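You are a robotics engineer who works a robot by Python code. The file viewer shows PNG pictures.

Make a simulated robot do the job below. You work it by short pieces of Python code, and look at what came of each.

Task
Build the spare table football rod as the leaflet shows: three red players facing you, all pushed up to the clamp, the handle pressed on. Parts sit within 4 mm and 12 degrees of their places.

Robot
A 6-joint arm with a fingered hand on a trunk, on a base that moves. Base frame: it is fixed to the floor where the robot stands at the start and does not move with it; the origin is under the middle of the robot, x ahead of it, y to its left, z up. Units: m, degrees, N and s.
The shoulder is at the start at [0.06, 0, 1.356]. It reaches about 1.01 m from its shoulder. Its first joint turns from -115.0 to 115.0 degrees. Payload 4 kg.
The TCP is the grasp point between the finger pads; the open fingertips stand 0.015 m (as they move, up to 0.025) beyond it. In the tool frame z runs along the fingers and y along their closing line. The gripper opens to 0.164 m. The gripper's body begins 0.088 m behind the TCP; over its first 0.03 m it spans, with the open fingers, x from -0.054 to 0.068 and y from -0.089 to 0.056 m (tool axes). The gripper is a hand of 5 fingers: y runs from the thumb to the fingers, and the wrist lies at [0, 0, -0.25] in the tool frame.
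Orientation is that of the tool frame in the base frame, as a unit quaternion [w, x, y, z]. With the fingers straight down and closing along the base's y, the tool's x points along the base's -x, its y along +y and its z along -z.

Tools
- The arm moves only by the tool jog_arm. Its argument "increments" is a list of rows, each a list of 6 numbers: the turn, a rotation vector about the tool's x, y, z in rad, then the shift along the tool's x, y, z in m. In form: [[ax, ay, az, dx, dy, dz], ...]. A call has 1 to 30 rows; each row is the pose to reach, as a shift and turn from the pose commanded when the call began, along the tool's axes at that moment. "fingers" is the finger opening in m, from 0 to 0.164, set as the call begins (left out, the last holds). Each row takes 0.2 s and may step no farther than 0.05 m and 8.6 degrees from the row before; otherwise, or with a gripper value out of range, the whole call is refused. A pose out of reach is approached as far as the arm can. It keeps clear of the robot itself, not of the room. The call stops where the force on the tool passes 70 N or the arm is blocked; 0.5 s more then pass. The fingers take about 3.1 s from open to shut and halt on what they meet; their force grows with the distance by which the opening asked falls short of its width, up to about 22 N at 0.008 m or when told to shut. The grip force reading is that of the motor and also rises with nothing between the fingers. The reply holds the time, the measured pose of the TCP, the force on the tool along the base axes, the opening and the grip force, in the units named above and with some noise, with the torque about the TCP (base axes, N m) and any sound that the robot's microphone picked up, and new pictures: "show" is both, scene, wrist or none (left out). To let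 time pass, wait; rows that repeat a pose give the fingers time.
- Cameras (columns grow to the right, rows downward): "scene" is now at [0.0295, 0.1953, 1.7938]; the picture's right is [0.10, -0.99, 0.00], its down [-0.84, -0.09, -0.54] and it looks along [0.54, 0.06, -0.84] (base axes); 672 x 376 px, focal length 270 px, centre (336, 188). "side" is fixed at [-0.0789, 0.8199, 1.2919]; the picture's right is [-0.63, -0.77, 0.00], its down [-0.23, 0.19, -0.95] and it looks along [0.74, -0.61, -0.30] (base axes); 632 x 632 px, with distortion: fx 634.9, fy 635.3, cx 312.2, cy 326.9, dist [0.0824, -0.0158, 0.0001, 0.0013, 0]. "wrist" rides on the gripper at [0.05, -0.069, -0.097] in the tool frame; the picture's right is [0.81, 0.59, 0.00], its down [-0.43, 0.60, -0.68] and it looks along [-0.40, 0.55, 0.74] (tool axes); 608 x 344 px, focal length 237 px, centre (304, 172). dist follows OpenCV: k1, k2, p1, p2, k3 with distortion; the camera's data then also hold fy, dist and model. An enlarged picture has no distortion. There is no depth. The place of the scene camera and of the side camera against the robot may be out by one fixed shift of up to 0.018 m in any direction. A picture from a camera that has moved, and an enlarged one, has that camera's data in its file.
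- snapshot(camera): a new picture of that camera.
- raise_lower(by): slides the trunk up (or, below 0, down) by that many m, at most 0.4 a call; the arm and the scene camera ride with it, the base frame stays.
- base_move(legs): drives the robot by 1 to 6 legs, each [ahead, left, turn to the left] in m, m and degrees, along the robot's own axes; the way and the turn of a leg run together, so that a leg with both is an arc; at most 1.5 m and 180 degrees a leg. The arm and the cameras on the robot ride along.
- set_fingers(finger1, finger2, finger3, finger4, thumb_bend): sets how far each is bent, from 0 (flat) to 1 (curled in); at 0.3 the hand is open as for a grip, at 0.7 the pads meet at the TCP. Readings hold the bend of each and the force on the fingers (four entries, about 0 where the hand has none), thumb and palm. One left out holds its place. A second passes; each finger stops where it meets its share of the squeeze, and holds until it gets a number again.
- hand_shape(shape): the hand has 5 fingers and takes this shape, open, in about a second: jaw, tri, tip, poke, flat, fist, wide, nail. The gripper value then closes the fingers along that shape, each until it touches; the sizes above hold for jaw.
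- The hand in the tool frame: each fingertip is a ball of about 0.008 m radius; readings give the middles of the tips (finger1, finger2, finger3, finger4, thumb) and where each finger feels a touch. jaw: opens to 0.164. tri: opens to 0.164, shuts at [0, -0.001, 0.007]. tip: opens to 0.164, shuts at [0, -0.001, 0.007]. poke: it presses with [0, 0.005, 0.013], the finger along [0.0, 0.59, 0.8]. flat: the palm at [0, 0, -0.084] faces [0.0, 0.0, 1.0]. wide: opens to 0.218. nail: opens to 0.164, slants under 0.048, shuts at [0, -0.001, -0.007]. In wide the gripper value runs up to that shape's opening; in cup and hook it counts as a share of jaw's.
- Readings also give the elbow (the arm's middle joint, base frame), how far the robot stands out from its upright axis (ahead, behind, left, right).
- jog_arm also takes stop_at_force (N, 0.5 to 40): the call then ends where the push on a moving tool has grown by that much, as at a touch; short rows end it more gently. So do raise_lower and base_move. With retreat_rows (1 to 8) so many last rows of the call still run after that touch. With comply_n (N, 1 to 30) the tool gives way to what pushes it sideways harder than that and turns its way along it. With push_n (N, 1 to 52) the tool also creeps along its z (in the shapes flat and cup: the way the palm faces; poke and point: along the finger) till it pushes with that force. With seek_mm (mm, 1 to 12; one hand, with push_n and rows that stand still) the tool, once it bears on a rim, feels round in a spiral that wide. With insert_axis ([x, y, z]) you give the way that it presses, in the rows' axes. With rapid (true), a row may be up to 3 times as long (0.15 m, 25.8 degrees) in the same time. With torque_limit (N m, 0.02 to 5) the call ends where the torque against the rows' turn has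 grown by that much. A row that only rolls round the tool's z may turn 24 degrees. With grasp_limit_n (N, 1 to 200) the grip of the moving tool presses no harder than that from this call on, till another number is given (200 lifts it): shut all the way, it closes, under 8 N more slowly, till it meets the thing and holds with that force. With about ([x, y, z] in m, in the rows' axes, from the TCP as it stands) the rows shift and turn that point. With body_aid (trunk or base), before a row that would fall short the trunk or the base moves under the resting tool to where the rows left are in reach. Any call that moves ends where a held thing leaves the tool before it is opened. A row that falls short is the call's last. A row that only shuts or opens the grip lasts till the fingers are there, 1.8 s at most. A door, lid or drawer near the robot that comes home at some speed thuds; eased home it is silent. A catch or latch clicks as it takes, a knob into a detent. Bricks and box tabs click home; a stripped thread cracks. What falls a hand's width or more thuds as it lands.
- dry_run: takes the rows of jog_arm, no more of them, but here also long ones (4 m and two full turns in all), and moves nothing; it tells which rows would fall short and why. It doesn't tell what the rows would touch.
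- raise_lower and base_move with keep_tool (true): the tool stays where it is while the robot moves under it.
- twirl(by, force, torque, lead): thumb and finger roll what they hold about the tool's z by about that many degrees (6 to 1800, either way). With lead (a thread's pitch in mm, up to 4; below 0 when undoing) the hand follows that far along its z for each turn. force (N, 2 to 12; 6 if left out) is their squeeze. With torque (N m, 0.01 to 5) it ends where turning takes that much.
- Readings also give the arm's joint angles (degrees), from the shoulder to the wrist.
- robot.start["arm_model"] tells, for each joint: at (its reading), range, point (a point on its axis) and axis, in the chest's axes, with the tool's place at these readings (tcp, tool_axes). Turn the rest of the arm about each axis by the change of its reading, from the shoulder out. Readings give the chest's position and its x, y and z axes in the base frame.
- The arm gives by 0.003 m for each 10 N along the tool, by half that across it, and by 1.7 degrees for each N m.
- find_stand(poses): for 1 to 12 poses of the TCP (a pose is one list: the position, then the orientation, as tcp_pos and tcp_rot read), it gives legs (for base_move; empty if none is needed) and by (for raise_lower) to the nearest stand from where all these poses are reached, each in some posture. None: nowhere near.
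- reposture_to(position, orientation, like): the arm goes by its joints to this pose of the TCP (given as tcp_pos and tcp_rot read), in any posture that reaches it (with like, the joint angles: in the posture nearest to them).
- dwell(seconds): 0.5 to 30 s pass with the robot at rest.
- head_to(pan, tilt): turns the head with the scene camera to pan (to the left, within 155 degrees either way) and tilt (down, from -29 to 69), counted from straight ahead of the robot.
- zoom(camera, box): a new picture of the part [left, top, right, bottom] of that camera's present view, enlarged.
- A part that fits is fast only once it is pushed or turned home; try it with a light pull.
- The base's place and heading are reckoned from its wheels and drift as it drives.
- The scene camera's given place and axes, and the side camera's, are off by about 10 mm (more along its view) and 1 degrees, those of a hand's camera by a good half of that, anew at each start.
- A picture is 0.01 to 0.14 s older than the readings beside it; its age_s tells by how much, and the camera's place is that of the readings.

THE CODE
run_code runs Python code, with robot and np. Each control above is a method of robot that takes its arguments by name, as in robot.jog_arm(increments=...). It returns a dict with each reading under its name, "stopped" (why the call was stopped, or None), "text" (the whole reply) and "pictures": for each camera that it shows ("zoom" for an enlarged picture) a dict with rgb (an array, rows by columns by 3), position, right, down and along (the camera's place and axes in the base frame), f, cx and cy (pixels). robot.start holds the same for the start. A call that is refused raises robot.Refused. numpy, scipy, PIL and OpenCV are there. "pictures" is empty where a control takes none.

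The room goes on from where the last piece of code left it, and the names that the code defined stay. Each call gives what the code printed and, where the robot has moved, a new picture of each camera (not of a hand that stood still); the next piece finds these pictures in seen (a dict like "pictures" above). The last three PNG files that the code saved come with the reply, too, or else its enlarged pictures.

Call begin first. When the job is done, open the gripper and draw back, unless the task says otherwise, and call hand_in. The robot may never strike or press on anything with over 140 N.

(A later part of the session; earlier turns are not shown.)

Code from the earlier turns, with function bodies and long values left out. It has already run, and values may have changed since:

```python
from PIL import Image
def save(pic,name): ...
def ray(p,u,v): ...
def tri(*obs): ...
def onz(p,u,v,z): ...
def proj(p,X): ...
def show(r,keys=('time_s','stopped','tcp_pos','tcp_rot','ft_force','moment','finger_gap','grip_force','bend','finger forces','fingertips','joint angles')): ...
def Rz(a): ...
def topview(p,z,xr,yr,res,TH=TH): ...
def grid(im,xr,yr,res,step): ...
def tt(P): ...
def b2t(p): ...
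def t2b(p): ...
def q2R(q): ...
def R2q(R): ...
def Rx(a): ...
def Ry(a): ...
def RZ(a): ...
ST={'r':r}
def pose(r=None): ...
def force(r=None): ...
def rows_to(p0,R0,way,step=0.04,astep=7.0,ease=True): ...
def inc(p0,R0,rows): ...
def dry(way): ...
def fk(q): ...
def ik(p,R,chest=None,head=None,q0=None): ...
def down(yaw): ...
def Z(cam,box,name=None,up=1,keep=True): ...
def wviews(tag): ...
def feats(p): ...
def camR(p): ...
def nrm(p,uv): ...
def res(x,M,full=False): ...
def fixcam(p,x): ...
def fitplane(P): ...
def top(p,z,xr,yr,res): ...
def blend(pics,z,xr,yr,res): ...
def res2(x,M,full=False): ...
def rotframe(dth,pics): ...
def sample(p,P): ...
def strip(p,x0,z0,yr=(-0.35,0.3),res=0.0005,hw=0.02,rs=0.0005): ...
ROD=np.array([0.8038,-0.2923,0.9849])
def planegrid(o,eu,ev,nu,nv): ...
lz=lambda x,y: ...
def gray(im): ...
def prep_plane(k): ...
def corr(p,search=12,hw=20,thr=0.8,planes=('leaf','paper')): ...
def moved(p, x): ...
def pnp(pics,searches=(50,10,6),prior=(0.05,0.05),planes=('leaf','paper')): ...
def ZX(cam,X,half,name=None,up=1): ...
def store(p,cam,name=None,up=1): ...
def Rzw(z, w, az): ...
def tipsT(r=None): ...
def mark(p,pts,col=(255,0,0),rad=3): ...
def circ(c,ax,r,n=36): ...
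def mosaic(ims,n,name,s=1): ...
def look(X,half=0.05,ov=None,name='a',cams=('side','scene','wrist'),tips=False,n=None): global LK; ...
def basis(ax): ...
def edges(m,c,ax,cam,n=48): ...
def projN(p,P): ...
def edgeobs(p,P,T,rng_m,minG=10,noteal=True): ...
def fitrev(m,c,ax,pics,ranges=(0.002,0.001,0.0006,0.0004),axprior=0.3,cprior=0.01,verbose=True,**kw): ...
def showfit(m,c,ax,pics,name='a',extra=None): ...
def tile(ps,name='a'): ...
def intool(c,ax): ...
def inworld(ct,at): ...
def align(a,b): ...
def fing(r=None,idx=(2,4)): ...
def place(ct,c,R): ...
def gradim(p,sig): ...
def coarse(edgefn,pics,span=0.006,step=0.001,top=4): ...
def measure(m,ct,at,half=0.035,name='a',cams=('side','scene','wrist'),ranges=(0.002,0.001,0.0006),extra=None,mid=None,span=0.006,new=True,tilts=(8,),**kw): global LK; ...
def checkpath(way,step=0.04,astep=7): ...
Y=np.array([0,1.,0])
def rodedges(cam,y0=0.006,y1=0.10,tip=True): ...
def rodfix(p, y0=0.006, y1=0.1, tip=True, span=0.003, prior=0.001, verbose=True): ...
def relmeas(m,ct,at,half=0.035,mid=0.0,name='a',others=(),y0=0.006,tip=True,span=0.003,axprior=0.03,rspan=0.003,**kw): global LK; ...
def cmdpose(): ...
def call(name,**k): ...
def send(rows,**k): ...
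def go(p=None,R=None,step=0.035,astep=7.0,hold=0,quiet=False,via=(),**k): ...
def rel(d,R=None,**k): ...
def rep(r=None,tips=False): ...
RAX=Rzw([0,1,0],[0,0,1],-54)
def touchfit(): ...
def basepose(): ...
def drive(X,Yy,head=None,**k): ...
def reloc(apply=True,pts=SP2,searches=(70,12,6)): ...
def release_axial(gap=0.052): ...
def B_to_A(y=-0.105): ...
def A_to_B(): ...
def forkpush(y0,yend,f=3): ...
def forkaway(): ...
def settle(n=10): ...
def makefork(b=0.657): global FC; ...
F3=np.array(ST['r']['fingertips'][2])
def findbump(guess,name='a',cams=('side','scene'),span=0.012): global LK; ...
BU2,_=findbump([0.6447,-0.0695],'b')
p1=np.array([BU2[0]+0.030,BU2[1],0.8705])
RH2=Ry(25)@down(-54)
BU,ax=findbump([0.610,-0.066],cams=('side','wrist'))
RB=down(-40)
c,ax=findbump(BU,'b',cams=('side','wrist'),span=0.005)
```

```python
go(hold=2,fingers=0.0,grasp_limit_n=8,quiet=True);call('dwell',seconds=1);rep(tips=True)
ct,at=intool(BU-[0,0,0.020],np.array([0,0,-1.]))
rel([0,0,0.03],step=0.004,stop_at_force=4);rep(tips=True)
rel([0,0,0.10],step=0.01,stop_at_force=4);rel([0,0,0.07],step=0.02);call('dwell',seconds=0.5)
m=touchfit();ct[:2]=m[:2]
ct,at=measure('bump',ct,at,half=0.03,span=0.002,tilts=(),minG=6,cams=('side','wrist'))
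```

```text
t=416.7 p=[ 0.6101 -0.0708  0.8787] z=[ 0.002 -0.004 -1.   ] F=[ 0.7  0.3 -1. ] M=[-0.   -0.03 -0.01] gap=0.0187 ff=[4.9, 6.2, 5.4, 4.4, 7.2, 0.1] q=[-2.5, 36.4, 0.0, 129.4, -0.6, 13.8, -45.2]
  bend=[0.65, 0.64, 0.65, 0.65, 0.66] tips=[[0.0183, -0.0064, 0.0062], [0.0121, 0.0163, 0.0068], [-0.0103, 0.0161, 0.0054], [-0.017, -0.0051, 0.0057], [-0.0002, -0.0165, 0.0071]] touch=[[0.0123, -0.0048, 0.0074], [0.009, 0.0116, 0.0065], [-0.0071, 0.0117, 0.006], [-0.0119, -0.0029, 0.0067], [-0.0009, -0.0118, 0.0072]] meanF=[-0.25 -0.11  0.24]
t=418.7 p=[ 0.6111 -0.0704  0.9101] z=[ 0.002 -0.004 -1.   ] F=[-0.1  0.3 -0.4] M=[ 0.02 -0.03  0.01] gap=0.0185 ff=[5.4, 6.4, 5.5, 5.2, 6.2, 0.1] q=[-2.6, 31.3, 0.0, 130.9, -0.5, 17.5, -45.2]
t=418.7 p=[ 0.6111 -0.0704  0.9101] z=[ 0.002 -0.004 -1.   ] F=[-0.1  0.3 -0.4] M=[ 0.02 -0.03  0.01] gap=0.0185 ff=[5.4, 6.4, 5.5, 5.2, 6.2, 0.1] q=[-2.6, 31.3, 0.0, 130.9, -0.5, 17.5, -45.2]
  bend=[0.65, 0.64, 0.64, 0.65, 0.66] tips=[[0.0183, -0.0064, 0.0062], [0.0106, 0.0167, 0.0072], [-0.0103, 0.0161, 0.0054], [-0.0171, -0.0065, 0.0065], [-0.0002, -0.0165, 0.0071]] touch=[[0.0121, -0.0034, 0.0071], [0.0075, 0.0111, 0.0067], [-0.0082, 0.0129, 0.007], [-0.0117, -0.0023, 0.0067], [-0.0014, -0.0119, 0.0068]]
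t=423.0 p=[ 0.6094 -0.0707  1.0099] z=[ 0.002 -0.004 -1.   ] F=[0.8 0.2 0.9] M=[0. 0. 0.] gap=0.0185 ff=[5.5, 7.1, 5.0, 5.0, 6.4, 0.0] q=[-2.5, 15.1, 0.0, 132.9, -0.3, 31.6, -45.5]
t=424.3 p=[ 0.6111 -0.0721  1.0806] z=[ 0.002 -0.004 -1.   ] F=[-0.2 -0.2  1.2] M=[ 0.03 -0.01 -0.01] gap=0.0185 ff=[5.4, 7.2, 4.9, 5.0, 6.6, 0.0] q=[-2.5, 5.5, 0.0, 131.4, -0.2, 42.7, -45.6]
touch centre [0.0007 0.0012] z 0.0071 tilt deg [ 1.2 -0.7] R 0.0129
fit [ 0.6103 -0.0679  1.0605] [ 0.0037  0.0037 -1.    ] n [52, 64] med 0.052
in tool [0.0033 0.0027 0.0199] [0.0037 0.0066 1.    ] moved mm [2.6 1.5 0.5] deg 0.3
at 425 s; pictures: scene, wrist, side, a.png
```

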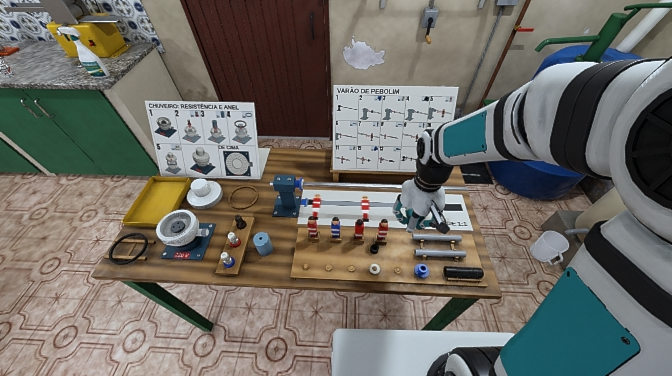

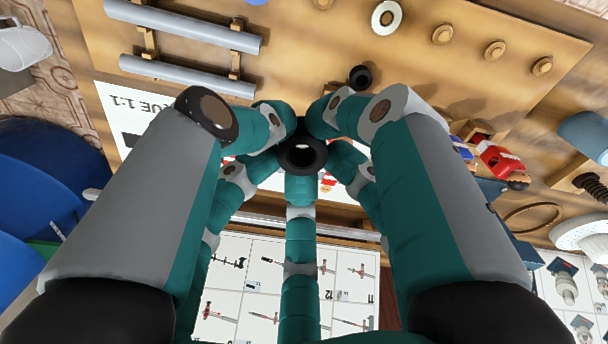

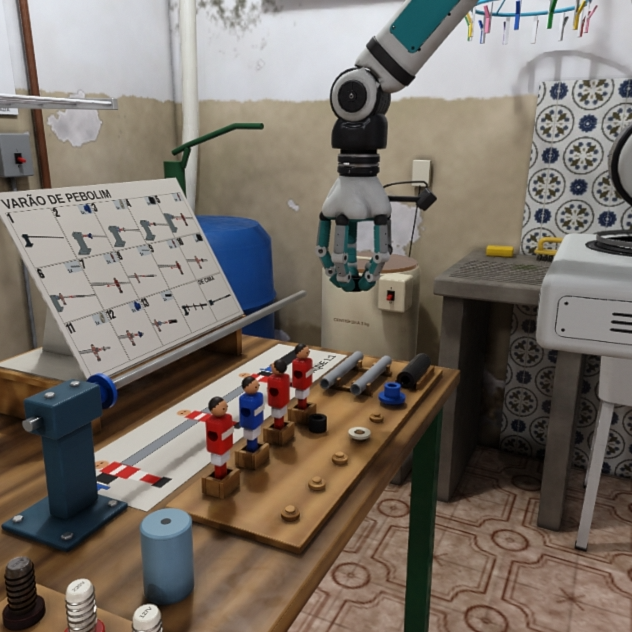

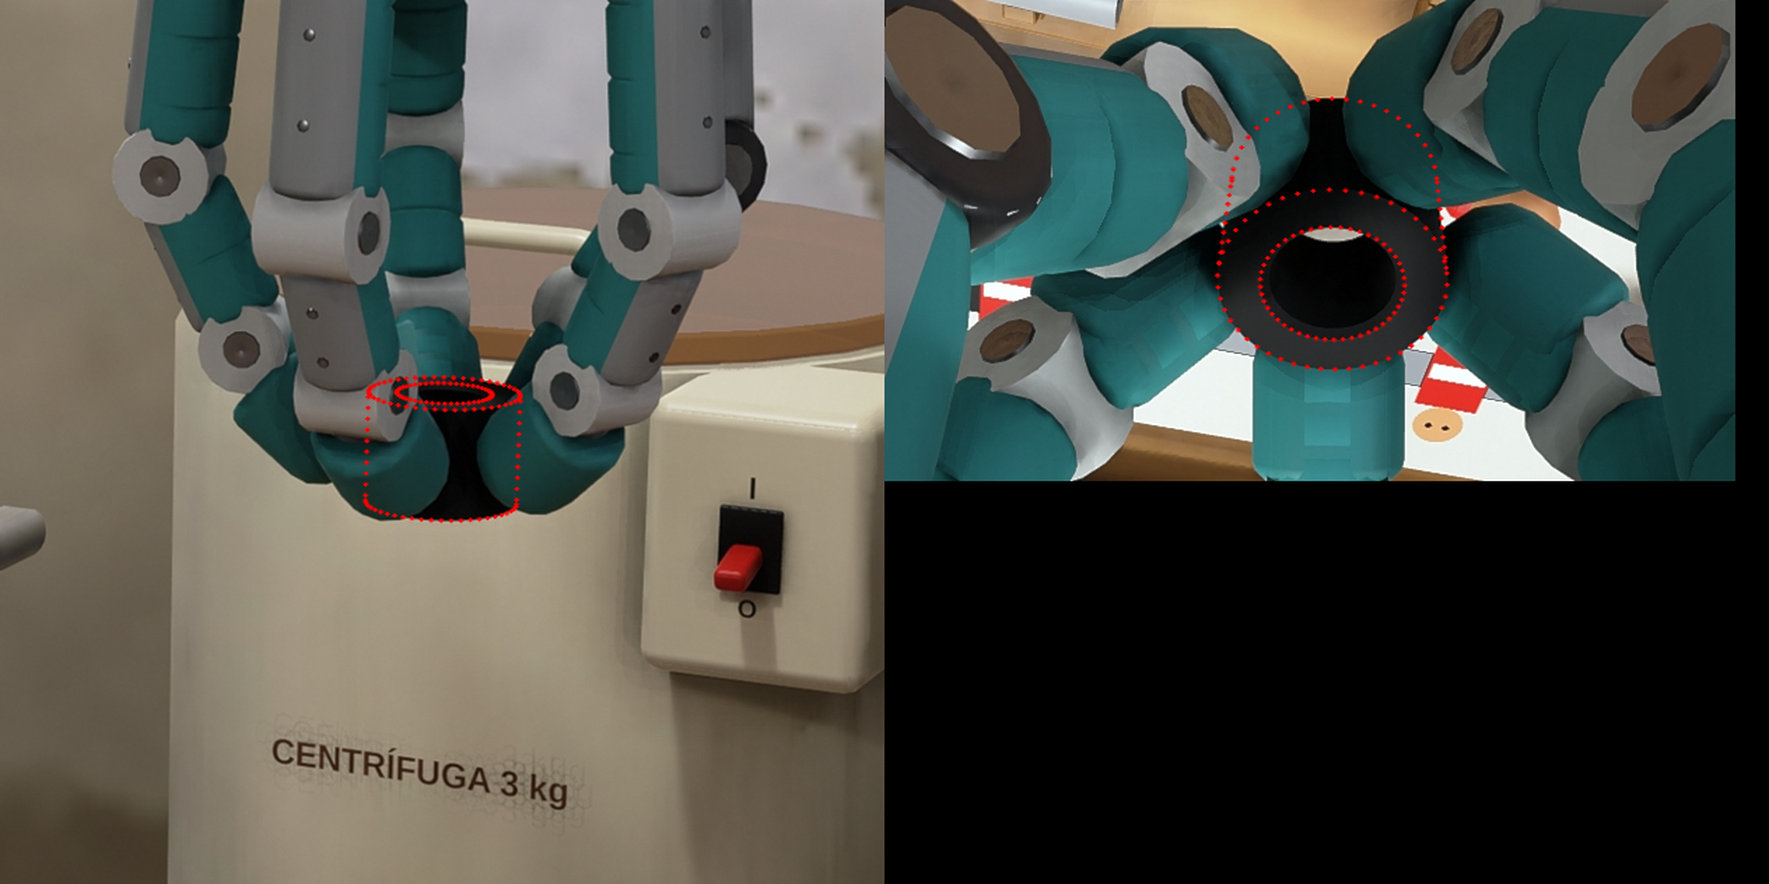

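```python
p=LK['wrist'];pt,Rt_=p['tcp'];print('cam in tool now',Rt_.T@(p['raw'][0]-pt), (Rt_.T@p['raw'][1])[:,2])
ct=np.array([0.0007,0.0012,0.0198]);at=np.array([0,0,1.])
call('raise_lower',by=0.10,keep_tool=True)
A_to_B();touchfit()
def lineup(ct,at,gap=0.012):
    R=align(RAX@at,Y)@RAX
    go(place(ct,ROD+[0,-0.034,0],R),R,step=0.02,astep=5)
    go(place(ct,ROD+[0,-gap,0],R),R,step=0.005,stop_at_force=4);call('dwell',seconds=0.8);rep()
RODOV=np.vstack([circ(ROD+[0,s,0],Y,0.007,20) for s in(0.004,0.04,0.08)])
lineup(ct,at)
ct2,at2=measure('bump',ct,at,half=0.03,span=0.003,extra=RODOV,tilts=(),axprior=0.03,minG=6)
print((inworld(ct2,at2)[0]-ROD)*1000)
p=LK['wrist'];pt,Rt_=p['tcp'];print('cam in tool now',Rt_.T@(p['raw'][0]-pt), (Rt_.T@p['raw'][1])[:,2])
```

```text
cam in tool now [ 0.0532 -0.0681 -0.098 ] [-0.3985  0.5478  0.7356]
t=429.5 p=[ 0.6228 -0.3109  1.1   ] z=[-0.003  0.003 -1.   ] F=[ 1.4 -1.1 -0.2] M=[-0.    0.02 -0.01] gap=0.0184 ff=[4.9, 6.4, 5.7, 4.9, 6.3, 0.1] q=[30.4, 23.3, 0.0, 121.1, 0.5, 35.6, -65.1]
t=437.2 p=[ 0.6227 -0.3074  1.0999] z=[-0.003  0.003 -1.   ] F=[0.5 1.2 0. ] M=[-0.03  0.03 -0.04] gap=0.0183 ff=[5.0, 6.7, 6.0, 4.4, 6.8, 0.0] q=[-17.6, 22.4, 0.0, 122.8, 0.4, 34.8, -17.0]
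base [ 0.1491 -0.4533  1.5985]
t=444.3 p=[ 0.6224 -0.3068  1.0997] z=[-0.002  0.004 -1.   ] F=[-0.1 -0.6  0.4] M=[ 0.    0.01 -0.01] gap=0.0191 ff=[4.4, 6.4, 6.1, 5.0, 7.2, 0.0] q=[-47.0, 42.8, 0.0, 87.2, 0.3, 49.8, 12.5]
base [ 0.1663 -0.7681  1.9985]
t=448.8 p=[ 0.7194 -0.3612  1.0621] z=[ 0.     0.867 -0.498] F=[-0.  -0.5 -0.3] M=[-0.01 -0.05  0.01] gap=0.0187 ff=[4.1, 6.2, 6.0, 4.5, 6.8, 0.0] q=[-18.8, 53.3, 0.0, 99.4, 93.2, 54.4, -4.4]
t=453.5 p=[ 0.7186 -0.3609  1.0615] z=[ 0.002  0.866 -0.499] F=[0.5 0.1 0.5] M=[-0.02  0.01 -0.03] gap=0.0191 ff=[4.6, 6.1, 5.6, 5.5, 5.8, 0.0] q=[-18.8, 22.3, 0.0, 101.5, 73.3, 57.8, 30.5]
reloc n 425 med mm 0.12 shift mm [-2.3  0.2] yaw -0.067
base [ 0.1633 -0.7672  1.9318]
touch centre [-0.0001  0.0007] z 0.0063 tilt deg [-0.8  0.8] R 0.0128
t=456.7 p=[ 0.8043 -0.3468  0.985 ] z=[-0.001  1.    -0.001] F=[ 1.   0.5 -0.8] M=[ 0.02 -0.01  0.01] gap=0.0179 ff=[4.4, 6.9, 5.5, 5.1, 6.8, 0.0] q=[-14.3, 51.8, 0.0, 85.4, 101.9, 79.3, 5.4]
t=458.9 p=[ 0.8039 -0.3247  0.9864] z=[-0.001  1.    -0.001] F=[-0.3 -0.1 -0.9] M=[-0.01  0.    0.02] gap=0.0179 ff=[4.5, 6.9, 5.7, 5.1, 7.1, 0.0] q=[-16.2, 52.4, 0.0, 84.0, 103.2, 77.8, 5.9]
t=459.7 p=[ 0.8039 -0.3246  0.9863] z=[-0.001  1.    -0.001] F=[-0.   0.9 -0.8] M=[-0.    0.04 -0.02] gap=0.0195 ff=[5.0, 6.8, 5.6, 6.0, 6.7, 0.1] q=[-16.2, 52.4, 0.0, 84.0, 103.2, 77.8, 5.9] meanF=[ 0.07 -0.02  0.33]
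fit [ 0.8062 -0.3047  0.9848] [ 0.0674  0.997  -0.0379] n [52, 48, 30] med 0.25
in tool [0.001  0.0026 0.0199] [0.0333 0.0705 0.997 ] moved mm [0.3 1.4 0.1] deg 4.5
[  2.4082 -12.3931  -0.1488]
cam in tool now [ 0.0489 -0.0698 -0.0975] [-0.3961  0.5478  0.7369]
at 460 s; pictures: scene, wrist, side, a.png
```

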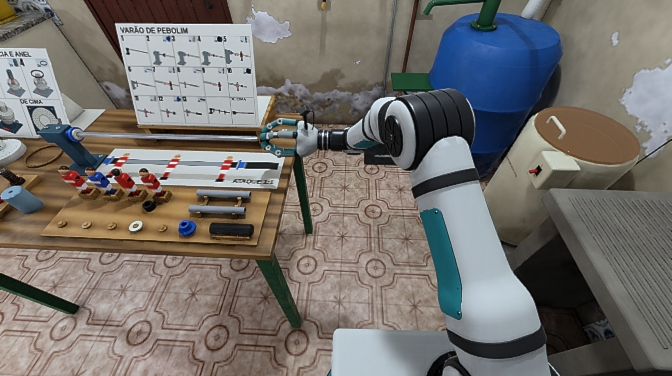

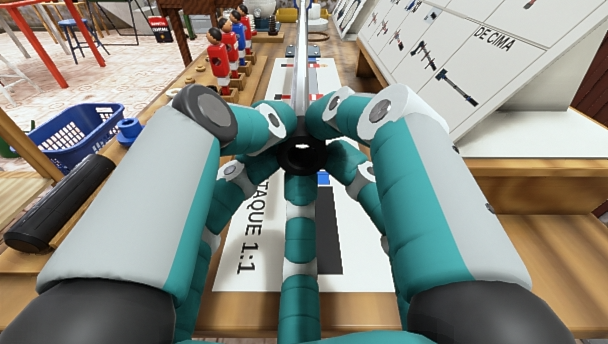

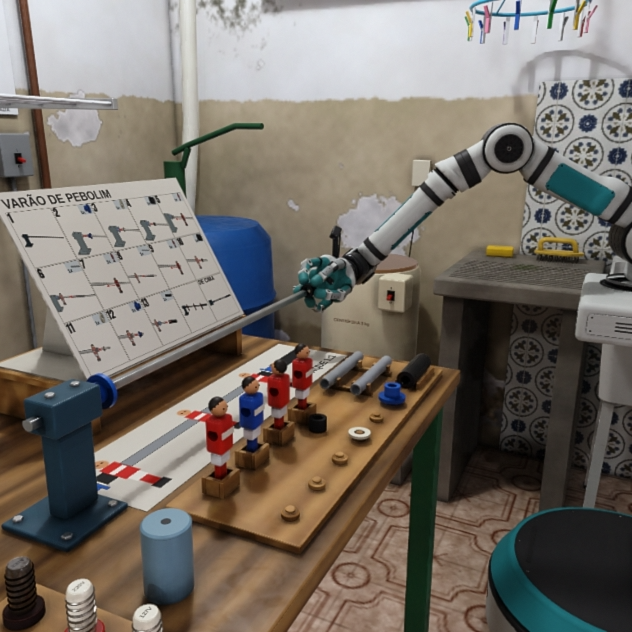

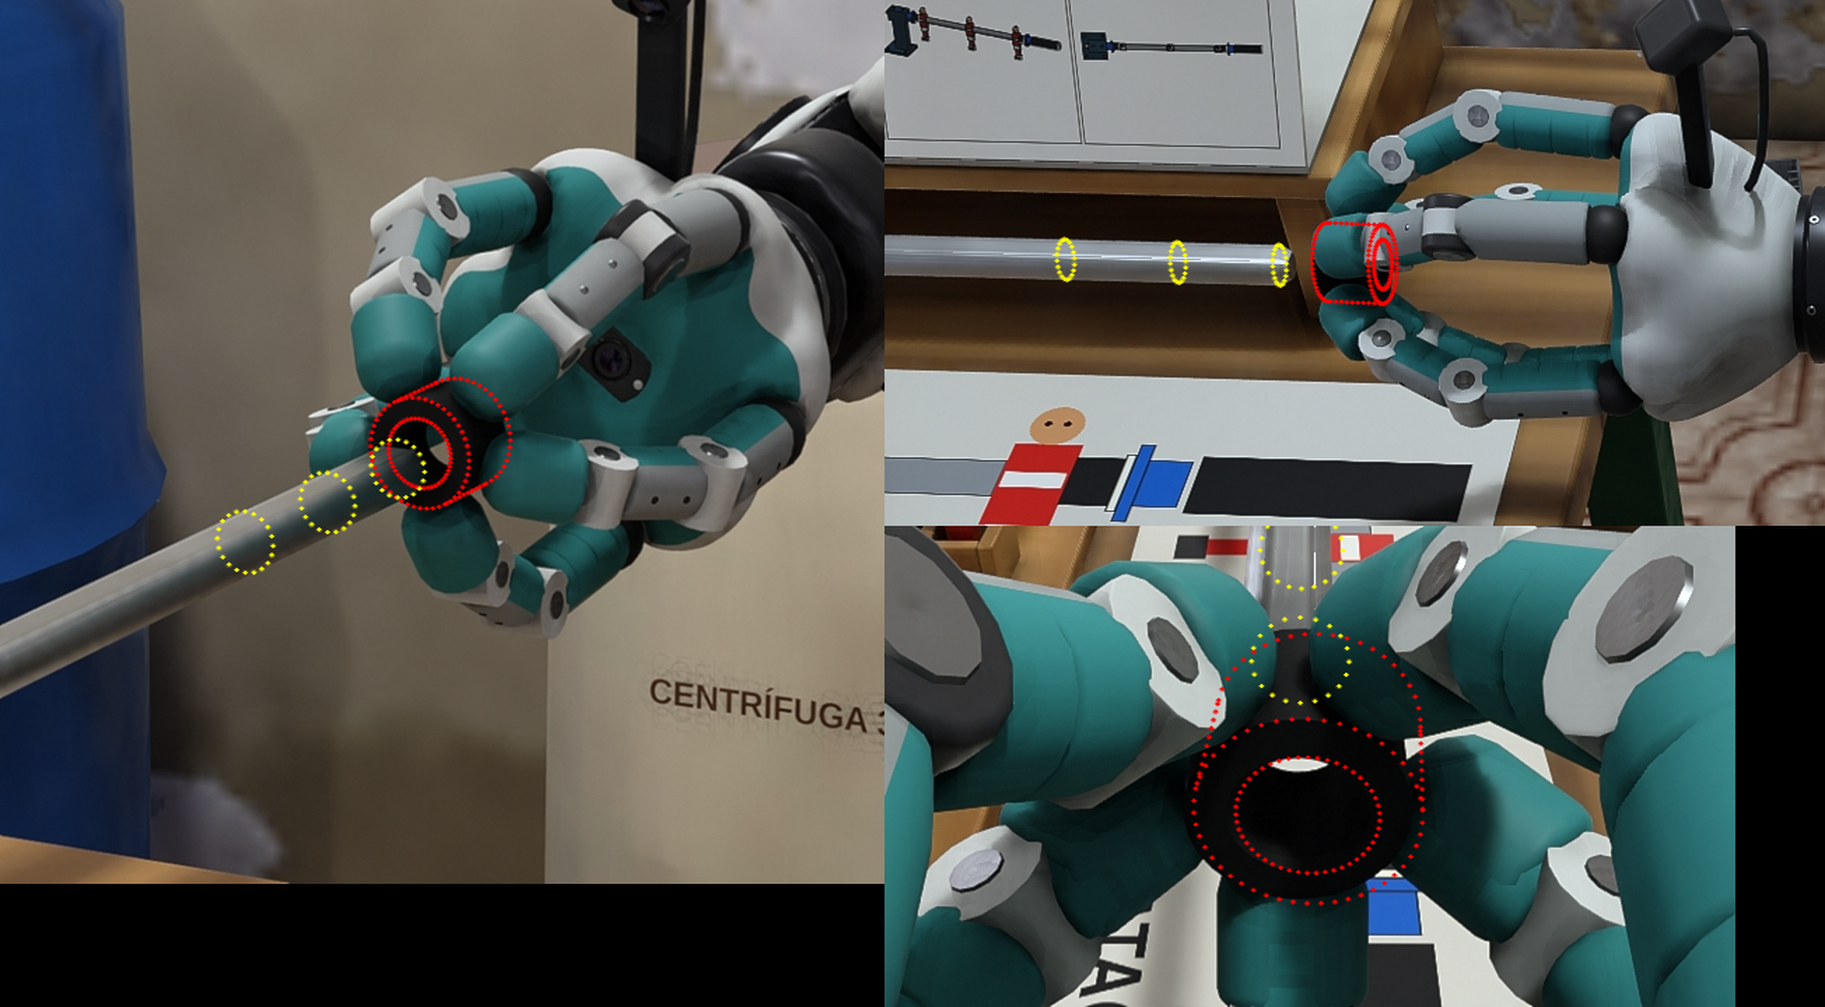

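```python
rel([-0.0018,0.006,0],step=0.003,stop_at_force=4);call('dwell',seconds=0.8)
ct2,at2=measure('bump',ct,at,half=0.025,span=0.002,extra=RODOV,tilts=(),axprior=0.01,minG=6,cams=('side','scene'),name='b')
print((inworld(ct2,at2)[0]-ROD)*1000)
p=Z('wrist',[230,60,380,145]);Image.fromarray(p['rgb']).resize((1216,688),Image.LANCZOS).save('c.png')
p=Z('wrist',[220,90,390,186]);Image.fromarray((255*(p['rgb']/255.)**0.55).astype(np.uint8)).resize((1216,688),Image.LANCZOS).save('c.png')
```

```text
t=460.6 p=[ 0.8008 -0.3181  0.9843] z=[-0.001  1.    -0.001] F=[-0.3 -0.3 -0.4] M=[-0.03 -0.01 -0.03] gap=0.0195 ff=[4.9, 6.8, 5.6, 5.8, 6.6, 0.0] q=[-16.8, 52.4, 0.0, 83.9, 103.7, 77.3, 5.8]
fit [ 0.804  -0.2974  0.9844] [-0.0009  0.9999 -0.0165] n [52, 43] med 0.13
in tool [0.0024 0.0018 0.021 ] [-0.0092  0.0129  0.9999] moved mm [1.7 0.6 1.2] deg 0.9
[ 0.1959 -5.0906 -0.5059]
at 461 s; pictures: scene, wrist, side, b.png, c.png
```

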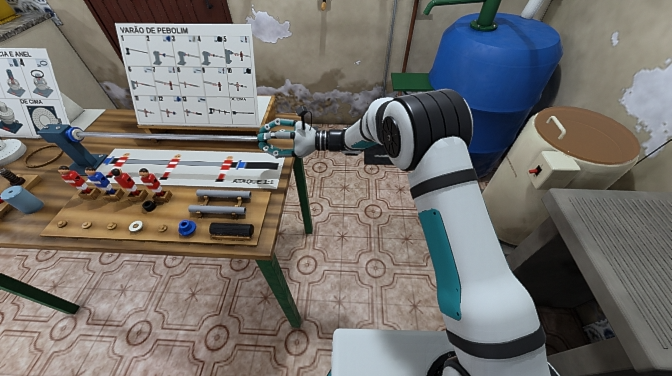

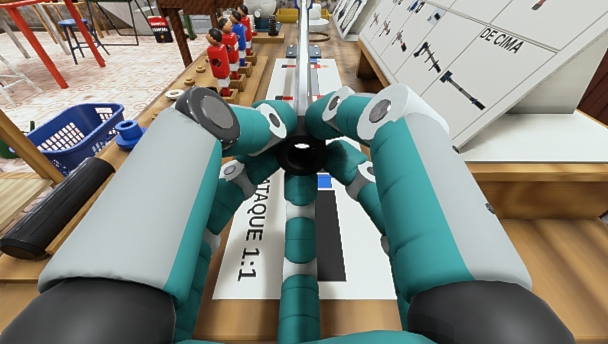

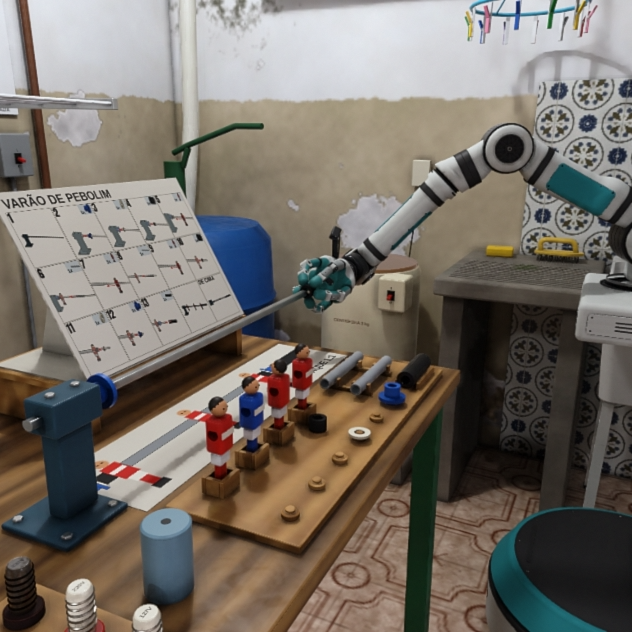

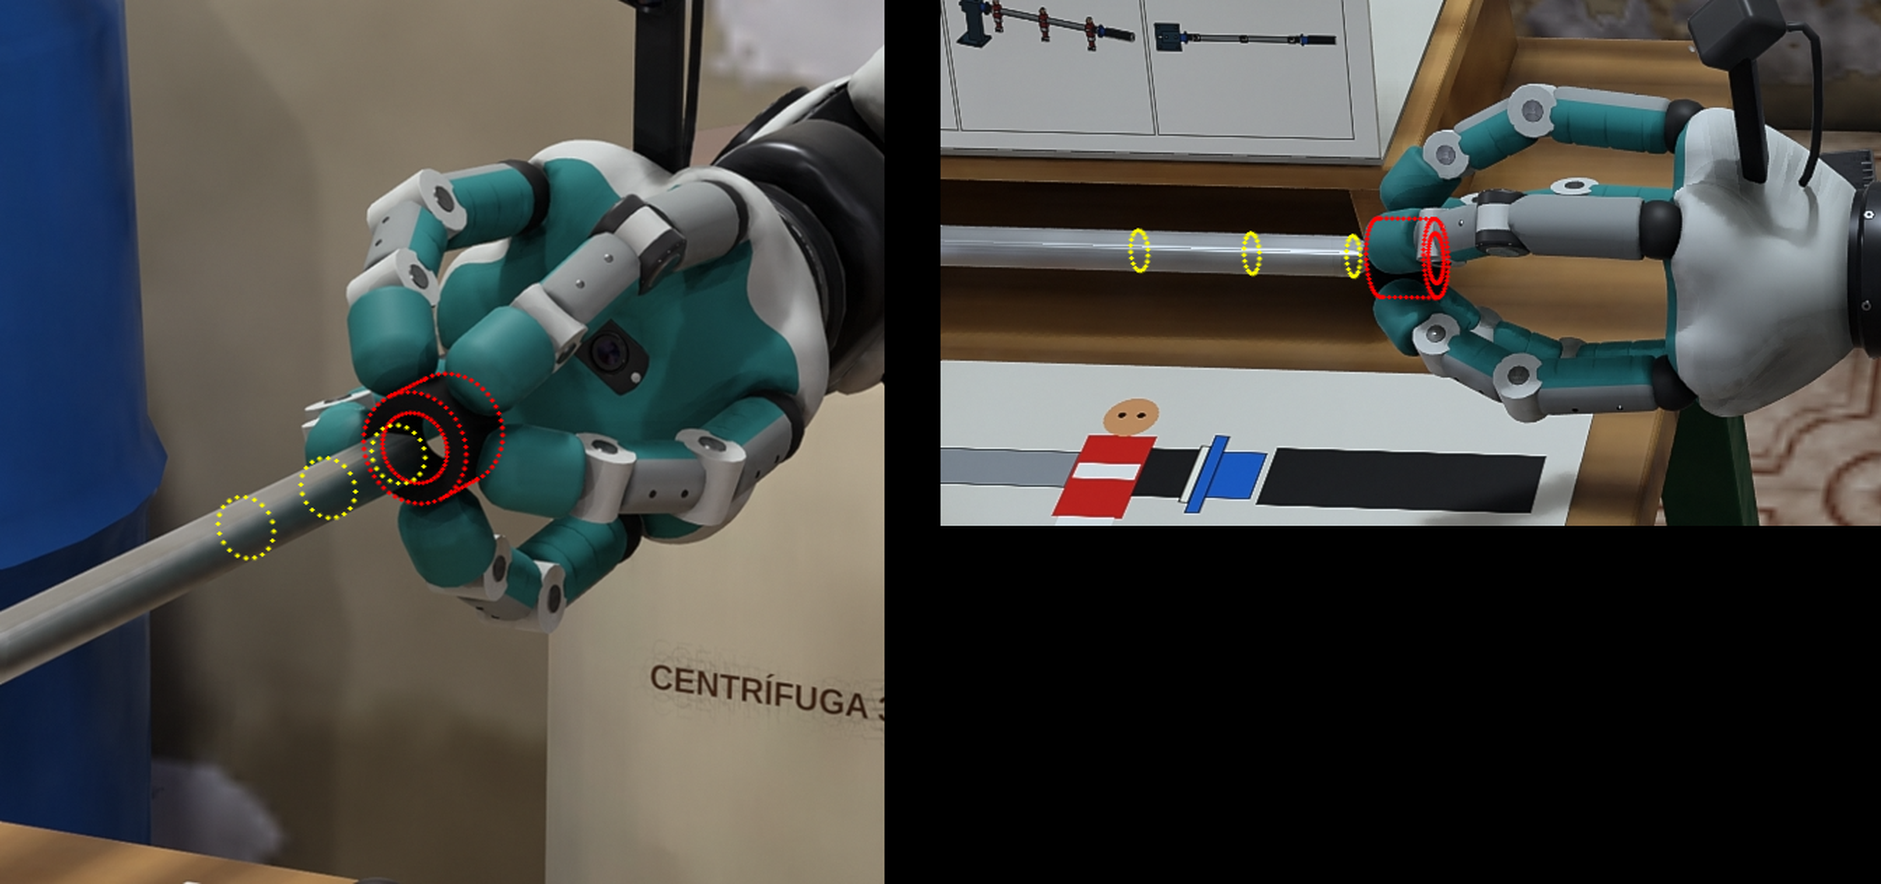

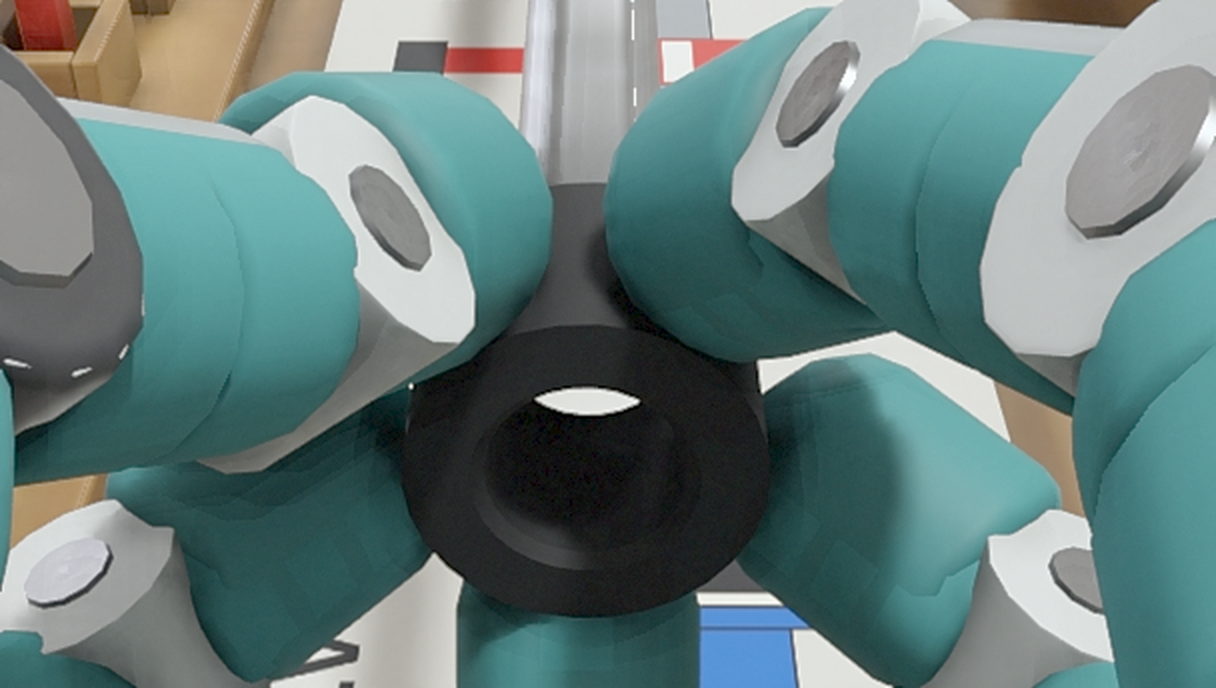

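```python
def thread(d1=0.016,d2=0.058,f=5,c=(0,0)):
    rel([c[0],d1,c[1]],step=0.002,stop_at_force=f)
    if not ST['r']['stopped']: rel([0,d2,0],step=0.004,stop_at_force=f)
    call('dwell',seconds=0.6);rep()
thread(c=(0,0.0005))
look(pose()[0],0.05)
```

```text
t=463.5 p=[ 0.8021 -0.3029  0.9855] z=[-0.001  1.    -0.001] F=[ 2.  -0.5 -0.2] M=[-0.05  0.01 -0.03] gap=0.018 ff=[4.9, 7.0, 5.9, 5.7, 6.8, 0.0] q=[-18.2, 53.0, 0.0, 82.8, 104.6, 76.2, 6.2]
t=466.8 p=[ 0.8013 -0.2452  0.9867] z=[-0.001  1.    -0.001] F=[ 0.5 -0.1 -1.1] M=[-0.01  0.   -0.01] gap=0.0191 ff=[4.9, 6.3, 6.0, 5.1, 6.5, 0.0] q=[-23.1, 55.9, 0.0, 77.0, 107.5, 72.1, 8.0]
t=467.4 p=[ 0.8013 -0.2452  0.9869] z=[-0.001  1.    -0.001] F=[ 0.4 -0.5 -0.9] M=[-0.    0.01  0.  ] gap=0.0191 ff=[4.9, 6.4, 6.1, 5.1, 6.1, 0.0] q=[-23.1, 55.8, 0.0, 77.0, 107.5, 72.1, 8.1] meanF=[ 0.74 -0.44 -0.34]
at 467 s; pictures: scene, wrist, side, a.png
```

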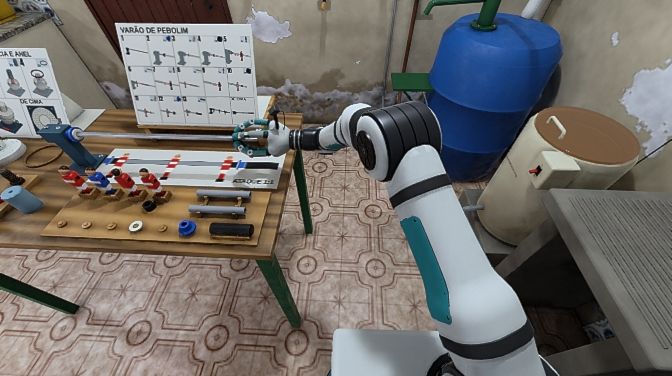

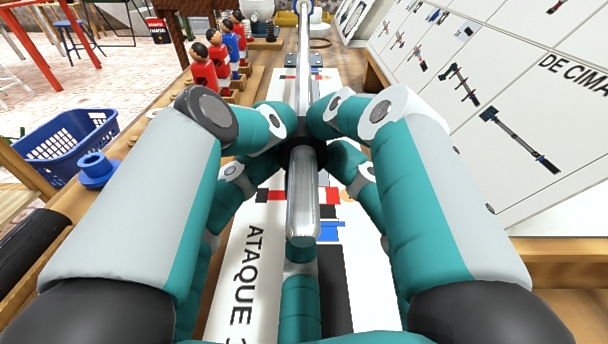

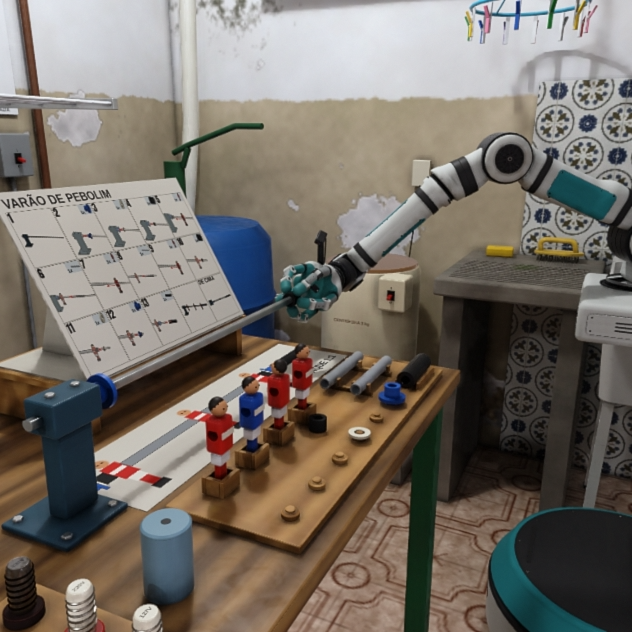

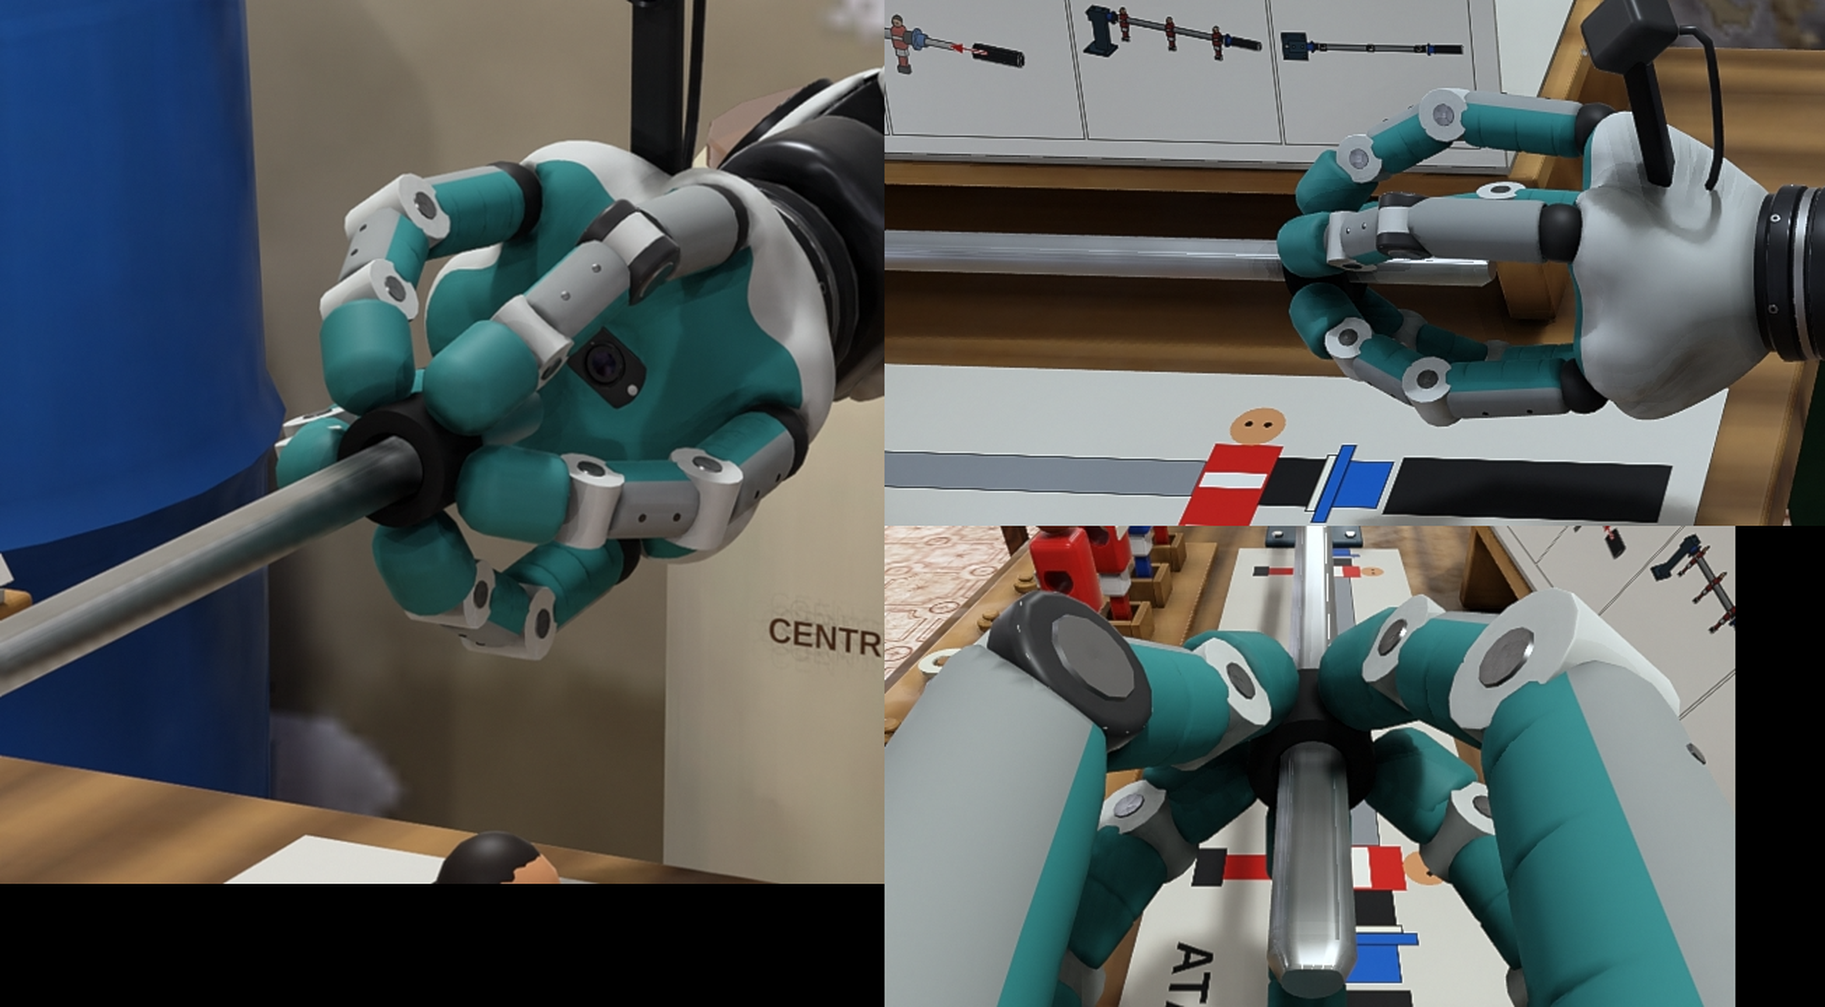

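```python
release_axial()
B_to_A()
makefork(0.66)
look([0.8038,-0.24,0.985],0.04,cams=('side','scene'),name='b')
forkpush(-0.275,0.2275)
rep(tips=True)
look([0.8038,0.245,0.99],0.04,tips=True)
```

```text
t=469.8 p=[ 0.8007 -0.2435  0.9855] z=[-0.001  1.    -0.001] F=[ 0.1 -0.5  1. ] M=[-0.01  0.   -0.02] gap=0.0514 ff=[0.0, 0.1, 0.1, 0.0, 0.0, 0.0] q=[-23.2, 56.0, 0.0, 76.8, 107.5, 72.0, 8.1] meanF=[ 0.22 -0.27 -0.15]
t=470.6 p=[ 0.8007 -0.2435  0.9855] z=[-0.001  1.    -0.001] F=[ 0.5  0.6 -0.6] M=[-0.02 -0.01 -0.03] gap=0.0514 ff=[0.1, 0.0, 0.0, 0.0, 0.0, 0.1] q=[-23.2, 56.0, 0.0, 76.8, 107.5, 72.0, 8.1] meanF=[-0.31 -0.03  0.29]
t=474.9 p=[ 0.8    -0.3338  0.9857] z=[-0.001  1.    -0.001] F=[-0.4 -0.1  0. ] M=[0.02 0.01 0.  ] gap=0.0514 ff=[0.1, 0.0, 0.1, 0.0, 0.0, 0.1] q=[-15.4, 51.7, 0.0, 85.3, 102.7, 78.4, 5.3]
t=476.4 p=[ 0.7207 -0.3609  1.0712] z=[-0.002  0.864 -0.503] F=[ 0.4  0.2 -0.2] M=[ 0.    0.   -0.01] gap=0.0514 ff=[0.1, 0.0, 0.0, 0.0, 0.1, 0.0] q=[-18.7, 22.2, 0.0, 100.2, 72.2, 58.4, 32.4]
t=481.1 p=[ 0.7197 -0.3596  1.0684] z=[-0.002  0.866 -0.5  ] F=[ 0.1  0.  -0.8] M=[ 0.01 -0.   -0.02] gap=0.0514 ff=[0.0, 0.0, 0.0, 0.0, 0.0, 0.0] q=[-18.8, 53.0, 0.0, 98.6, 92.1, 54.3, -2.7]
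t=485.1 p=[ 0.6208 -0.3098  1.1018] z=[ 0.005 -0.004 -1.   ] F=[0.6 0.1 1.7] M=[ 0.03  0.01 -0.05] gap=0.0514 ff=[0.0, 0.1, 0.1, 0.0, 0.1, 0.0] q=[-46.8, 42.6, 0.0, 87.6, -0.3, 49.5, 12.7]
t=491.8 p=[ 0.6194 -0.3129  1.103 ] z=[ 0.003  0.    -1.   ] F=[-0.5 -0.1  0.6] M=[ 0.03 -0.01 -0.03] gap=0.0514 ff=[0.0, 0.0, 0.1, 0.1, 0.0, 0.0] q=[-16.5, 22.3, 0.0, 123.1, -0.2, 34.3, -17.5]
base [ 0.1484 -0.4511  1.4318]
t=499.1 p=[ 0.6214 -0.3151  1.1029] z=[ 0.003  0.    -1.   ] F=[-0.8 -0.2 -0.8] M=[ 0.02  0.02 -0.03] gap=0.0514 ff=[0.0, 0.0, 0.0, 0.0, 0.0, 0.0] q=[29.9, 23.9, 0.0, 120.1, 0.3, 35.5, -64.3]
base [ 0.1602 -0.1066  1.8318]
reloc n 502 med mm 0.02 shift mm [1.7 4.1] yaw -0.053
base [ 0.162  -0.1025  1.7789]
fork [-0.0043 -0.0017  0.0067] 0.0292 [0.36, 0.36, 0.66, 1.0, 0.66]
t=518.8 p=[ 0.8056 -0.2697  1.0662] z=[-0.    -0.003 -1.   ] F=[ 0.5 -0.2  0.1] M=[-0.04  0.04  0.  ] gap=0.0599 ff=[0.1, 0.0, 0.1, 0.1, 0.1, 0.1] q=[18.1, 46.2, 0.0, 87.2, -0.1, 46.3, -34.3]
t=519.7 p=[ 0.8041 -0.2716  1.0179] z=[ 0.001 -0.004 -1.   ] F=[-0.6  0.1  0.7] M=[-0.02  0.01  0.  ] gap=0.0599 ff=[0.0, 0.0, 0.0, 0.1, 0.1, 0.1] q=[18.2, 51.3, 0.0, 86.3, 0.0, 42.0, -34.6]
t=521.4 p=[ 0.8039 -0.2706  0.9923] z=[ 0.001 -0.004 -1.   ] F=[-0.4 -0.1  0.3] M=[-0.01 -0.02  0.02] gap=0.0599 ff=[0.0, 0.0, 0.0, 0.0, 0.1, 0.0] q=[18.2, 54.2, 0.0, 85.3, -0.1, 40.0, -34.5]
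t=527.5 p=[ 0.8029 -0.1393  0.9929] z=[ 0.002 -0.006 -1.   ] F=[-0.1 -0.  -0.4] M=[-0.03 -0.02  0.  ] gap=0.0599 ff=[0.1, 0.0, 0.0, 0.1, 0.0, 0.0] q=[5.7, 51.4, 0.0, 91.0, -0.3, 37.1, -21.8]
t=533.6 p=[ 0.804  -0.0109  0.9927] z=[ 0.002  0.004 -1.   ] F=[-1.   0.5  0.3] M=[-0.01 -0.03 -0.02] gap=0.0599 ff=[0.1, 0.1, 0.0, 0.0, 0.1, 0.0] q=[-6.8, 51.9, 0.0, 89.7, 0.3, 38.0, -9.8]
t=539.4 p=[0.8029 0.1196 0.992 ] z=[ 0.001  0.001 -1.   ] F=[-1.3 -0.1  0.4] M=[0.02 0.   0.01] gap=0.0599 ff=[0.0, 0.0, 0.1, 0.0, 0.1, 0.1] q=[-18.9, 55.8, 0.0, 81.6, 0.2, 42.1, 2.4]
t=543.7 p=[0.8039 0.2113 0.9922] z=[-0.003  0.003 -1.   ] F=[-0.3  0.3  0. ] M=[-0.   -0.01 -0.01] gap=0.0599 ff=[0.1, 0.0, 0.1, 0.1, 0.4, 0.0] q=[-26.4, 61.3, 0.0, 70.6, 0.1, 47.8, 10.0]
t=547.1 p=[0.8044 0.2345 0.9926] z=[-0.003  0.    -1.   ] F=[-0.2 -2.6  0.4] M=[ 0.02 -0.03  0.01] gap=0.0599 ff=[0.0, 0.0, 1.1, 0.1, 1.8, 0.0] q=[-28.1, 62.9, 0.0, 67.4, 0.0, 49.5, 11.7]
  STOPPED: stopped in row 15: the force on the tool changed by as much as was asked; the commanded pose now lies on the row's line, as far along as the tool got
  stopped in row 15: the force on the tool changed by as much as was asked; the commanded pose now lies on the row's line, as far along as the tool got
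fork at [0.804  0.2299 0.9859]
t=547.1 p=[0.8044 0.2345 0.9926] z=[-0.003  0.    -1.   ] F=[-0.2 -2.6  0.4] M=[ 0.02 -0.03  0.01] gap=0.0599 ff=[0.0, 0.0, 1.1, 0.1, 1.8, 0.0] q=[-28.1, 62.9, 0.0, 67.4, 0.0, 49.5, 11.7]
  STOPPED: stopped in row 15: the force on the tool changed by as much as was asked; the commanded pose now lies on the row's line, as far along as the tool got
  bend=[0.36, 0.36, 0.66, 1.0, 0.66] tips=[[0.0739, -0.0238, 0.0069], [0.0462, 0.0624, 0.0067], [-0.0091, 0.0133, 0.0065], [0.0204, 0.0064, -0.0458], [0.0004, -0.0156, 0.0071]] touch=[None, None, [-0.0032, 0.0123, 0.0078], None, [0.0048, -0.0118, 0.0071]]
  stopped in row 15: the force on the tool changed by as much as was asked; the commanded pose now lies on the row's line, as far along as the tool got
at 547 s; pictures: scene, wrist, side, b.png, a.png
```

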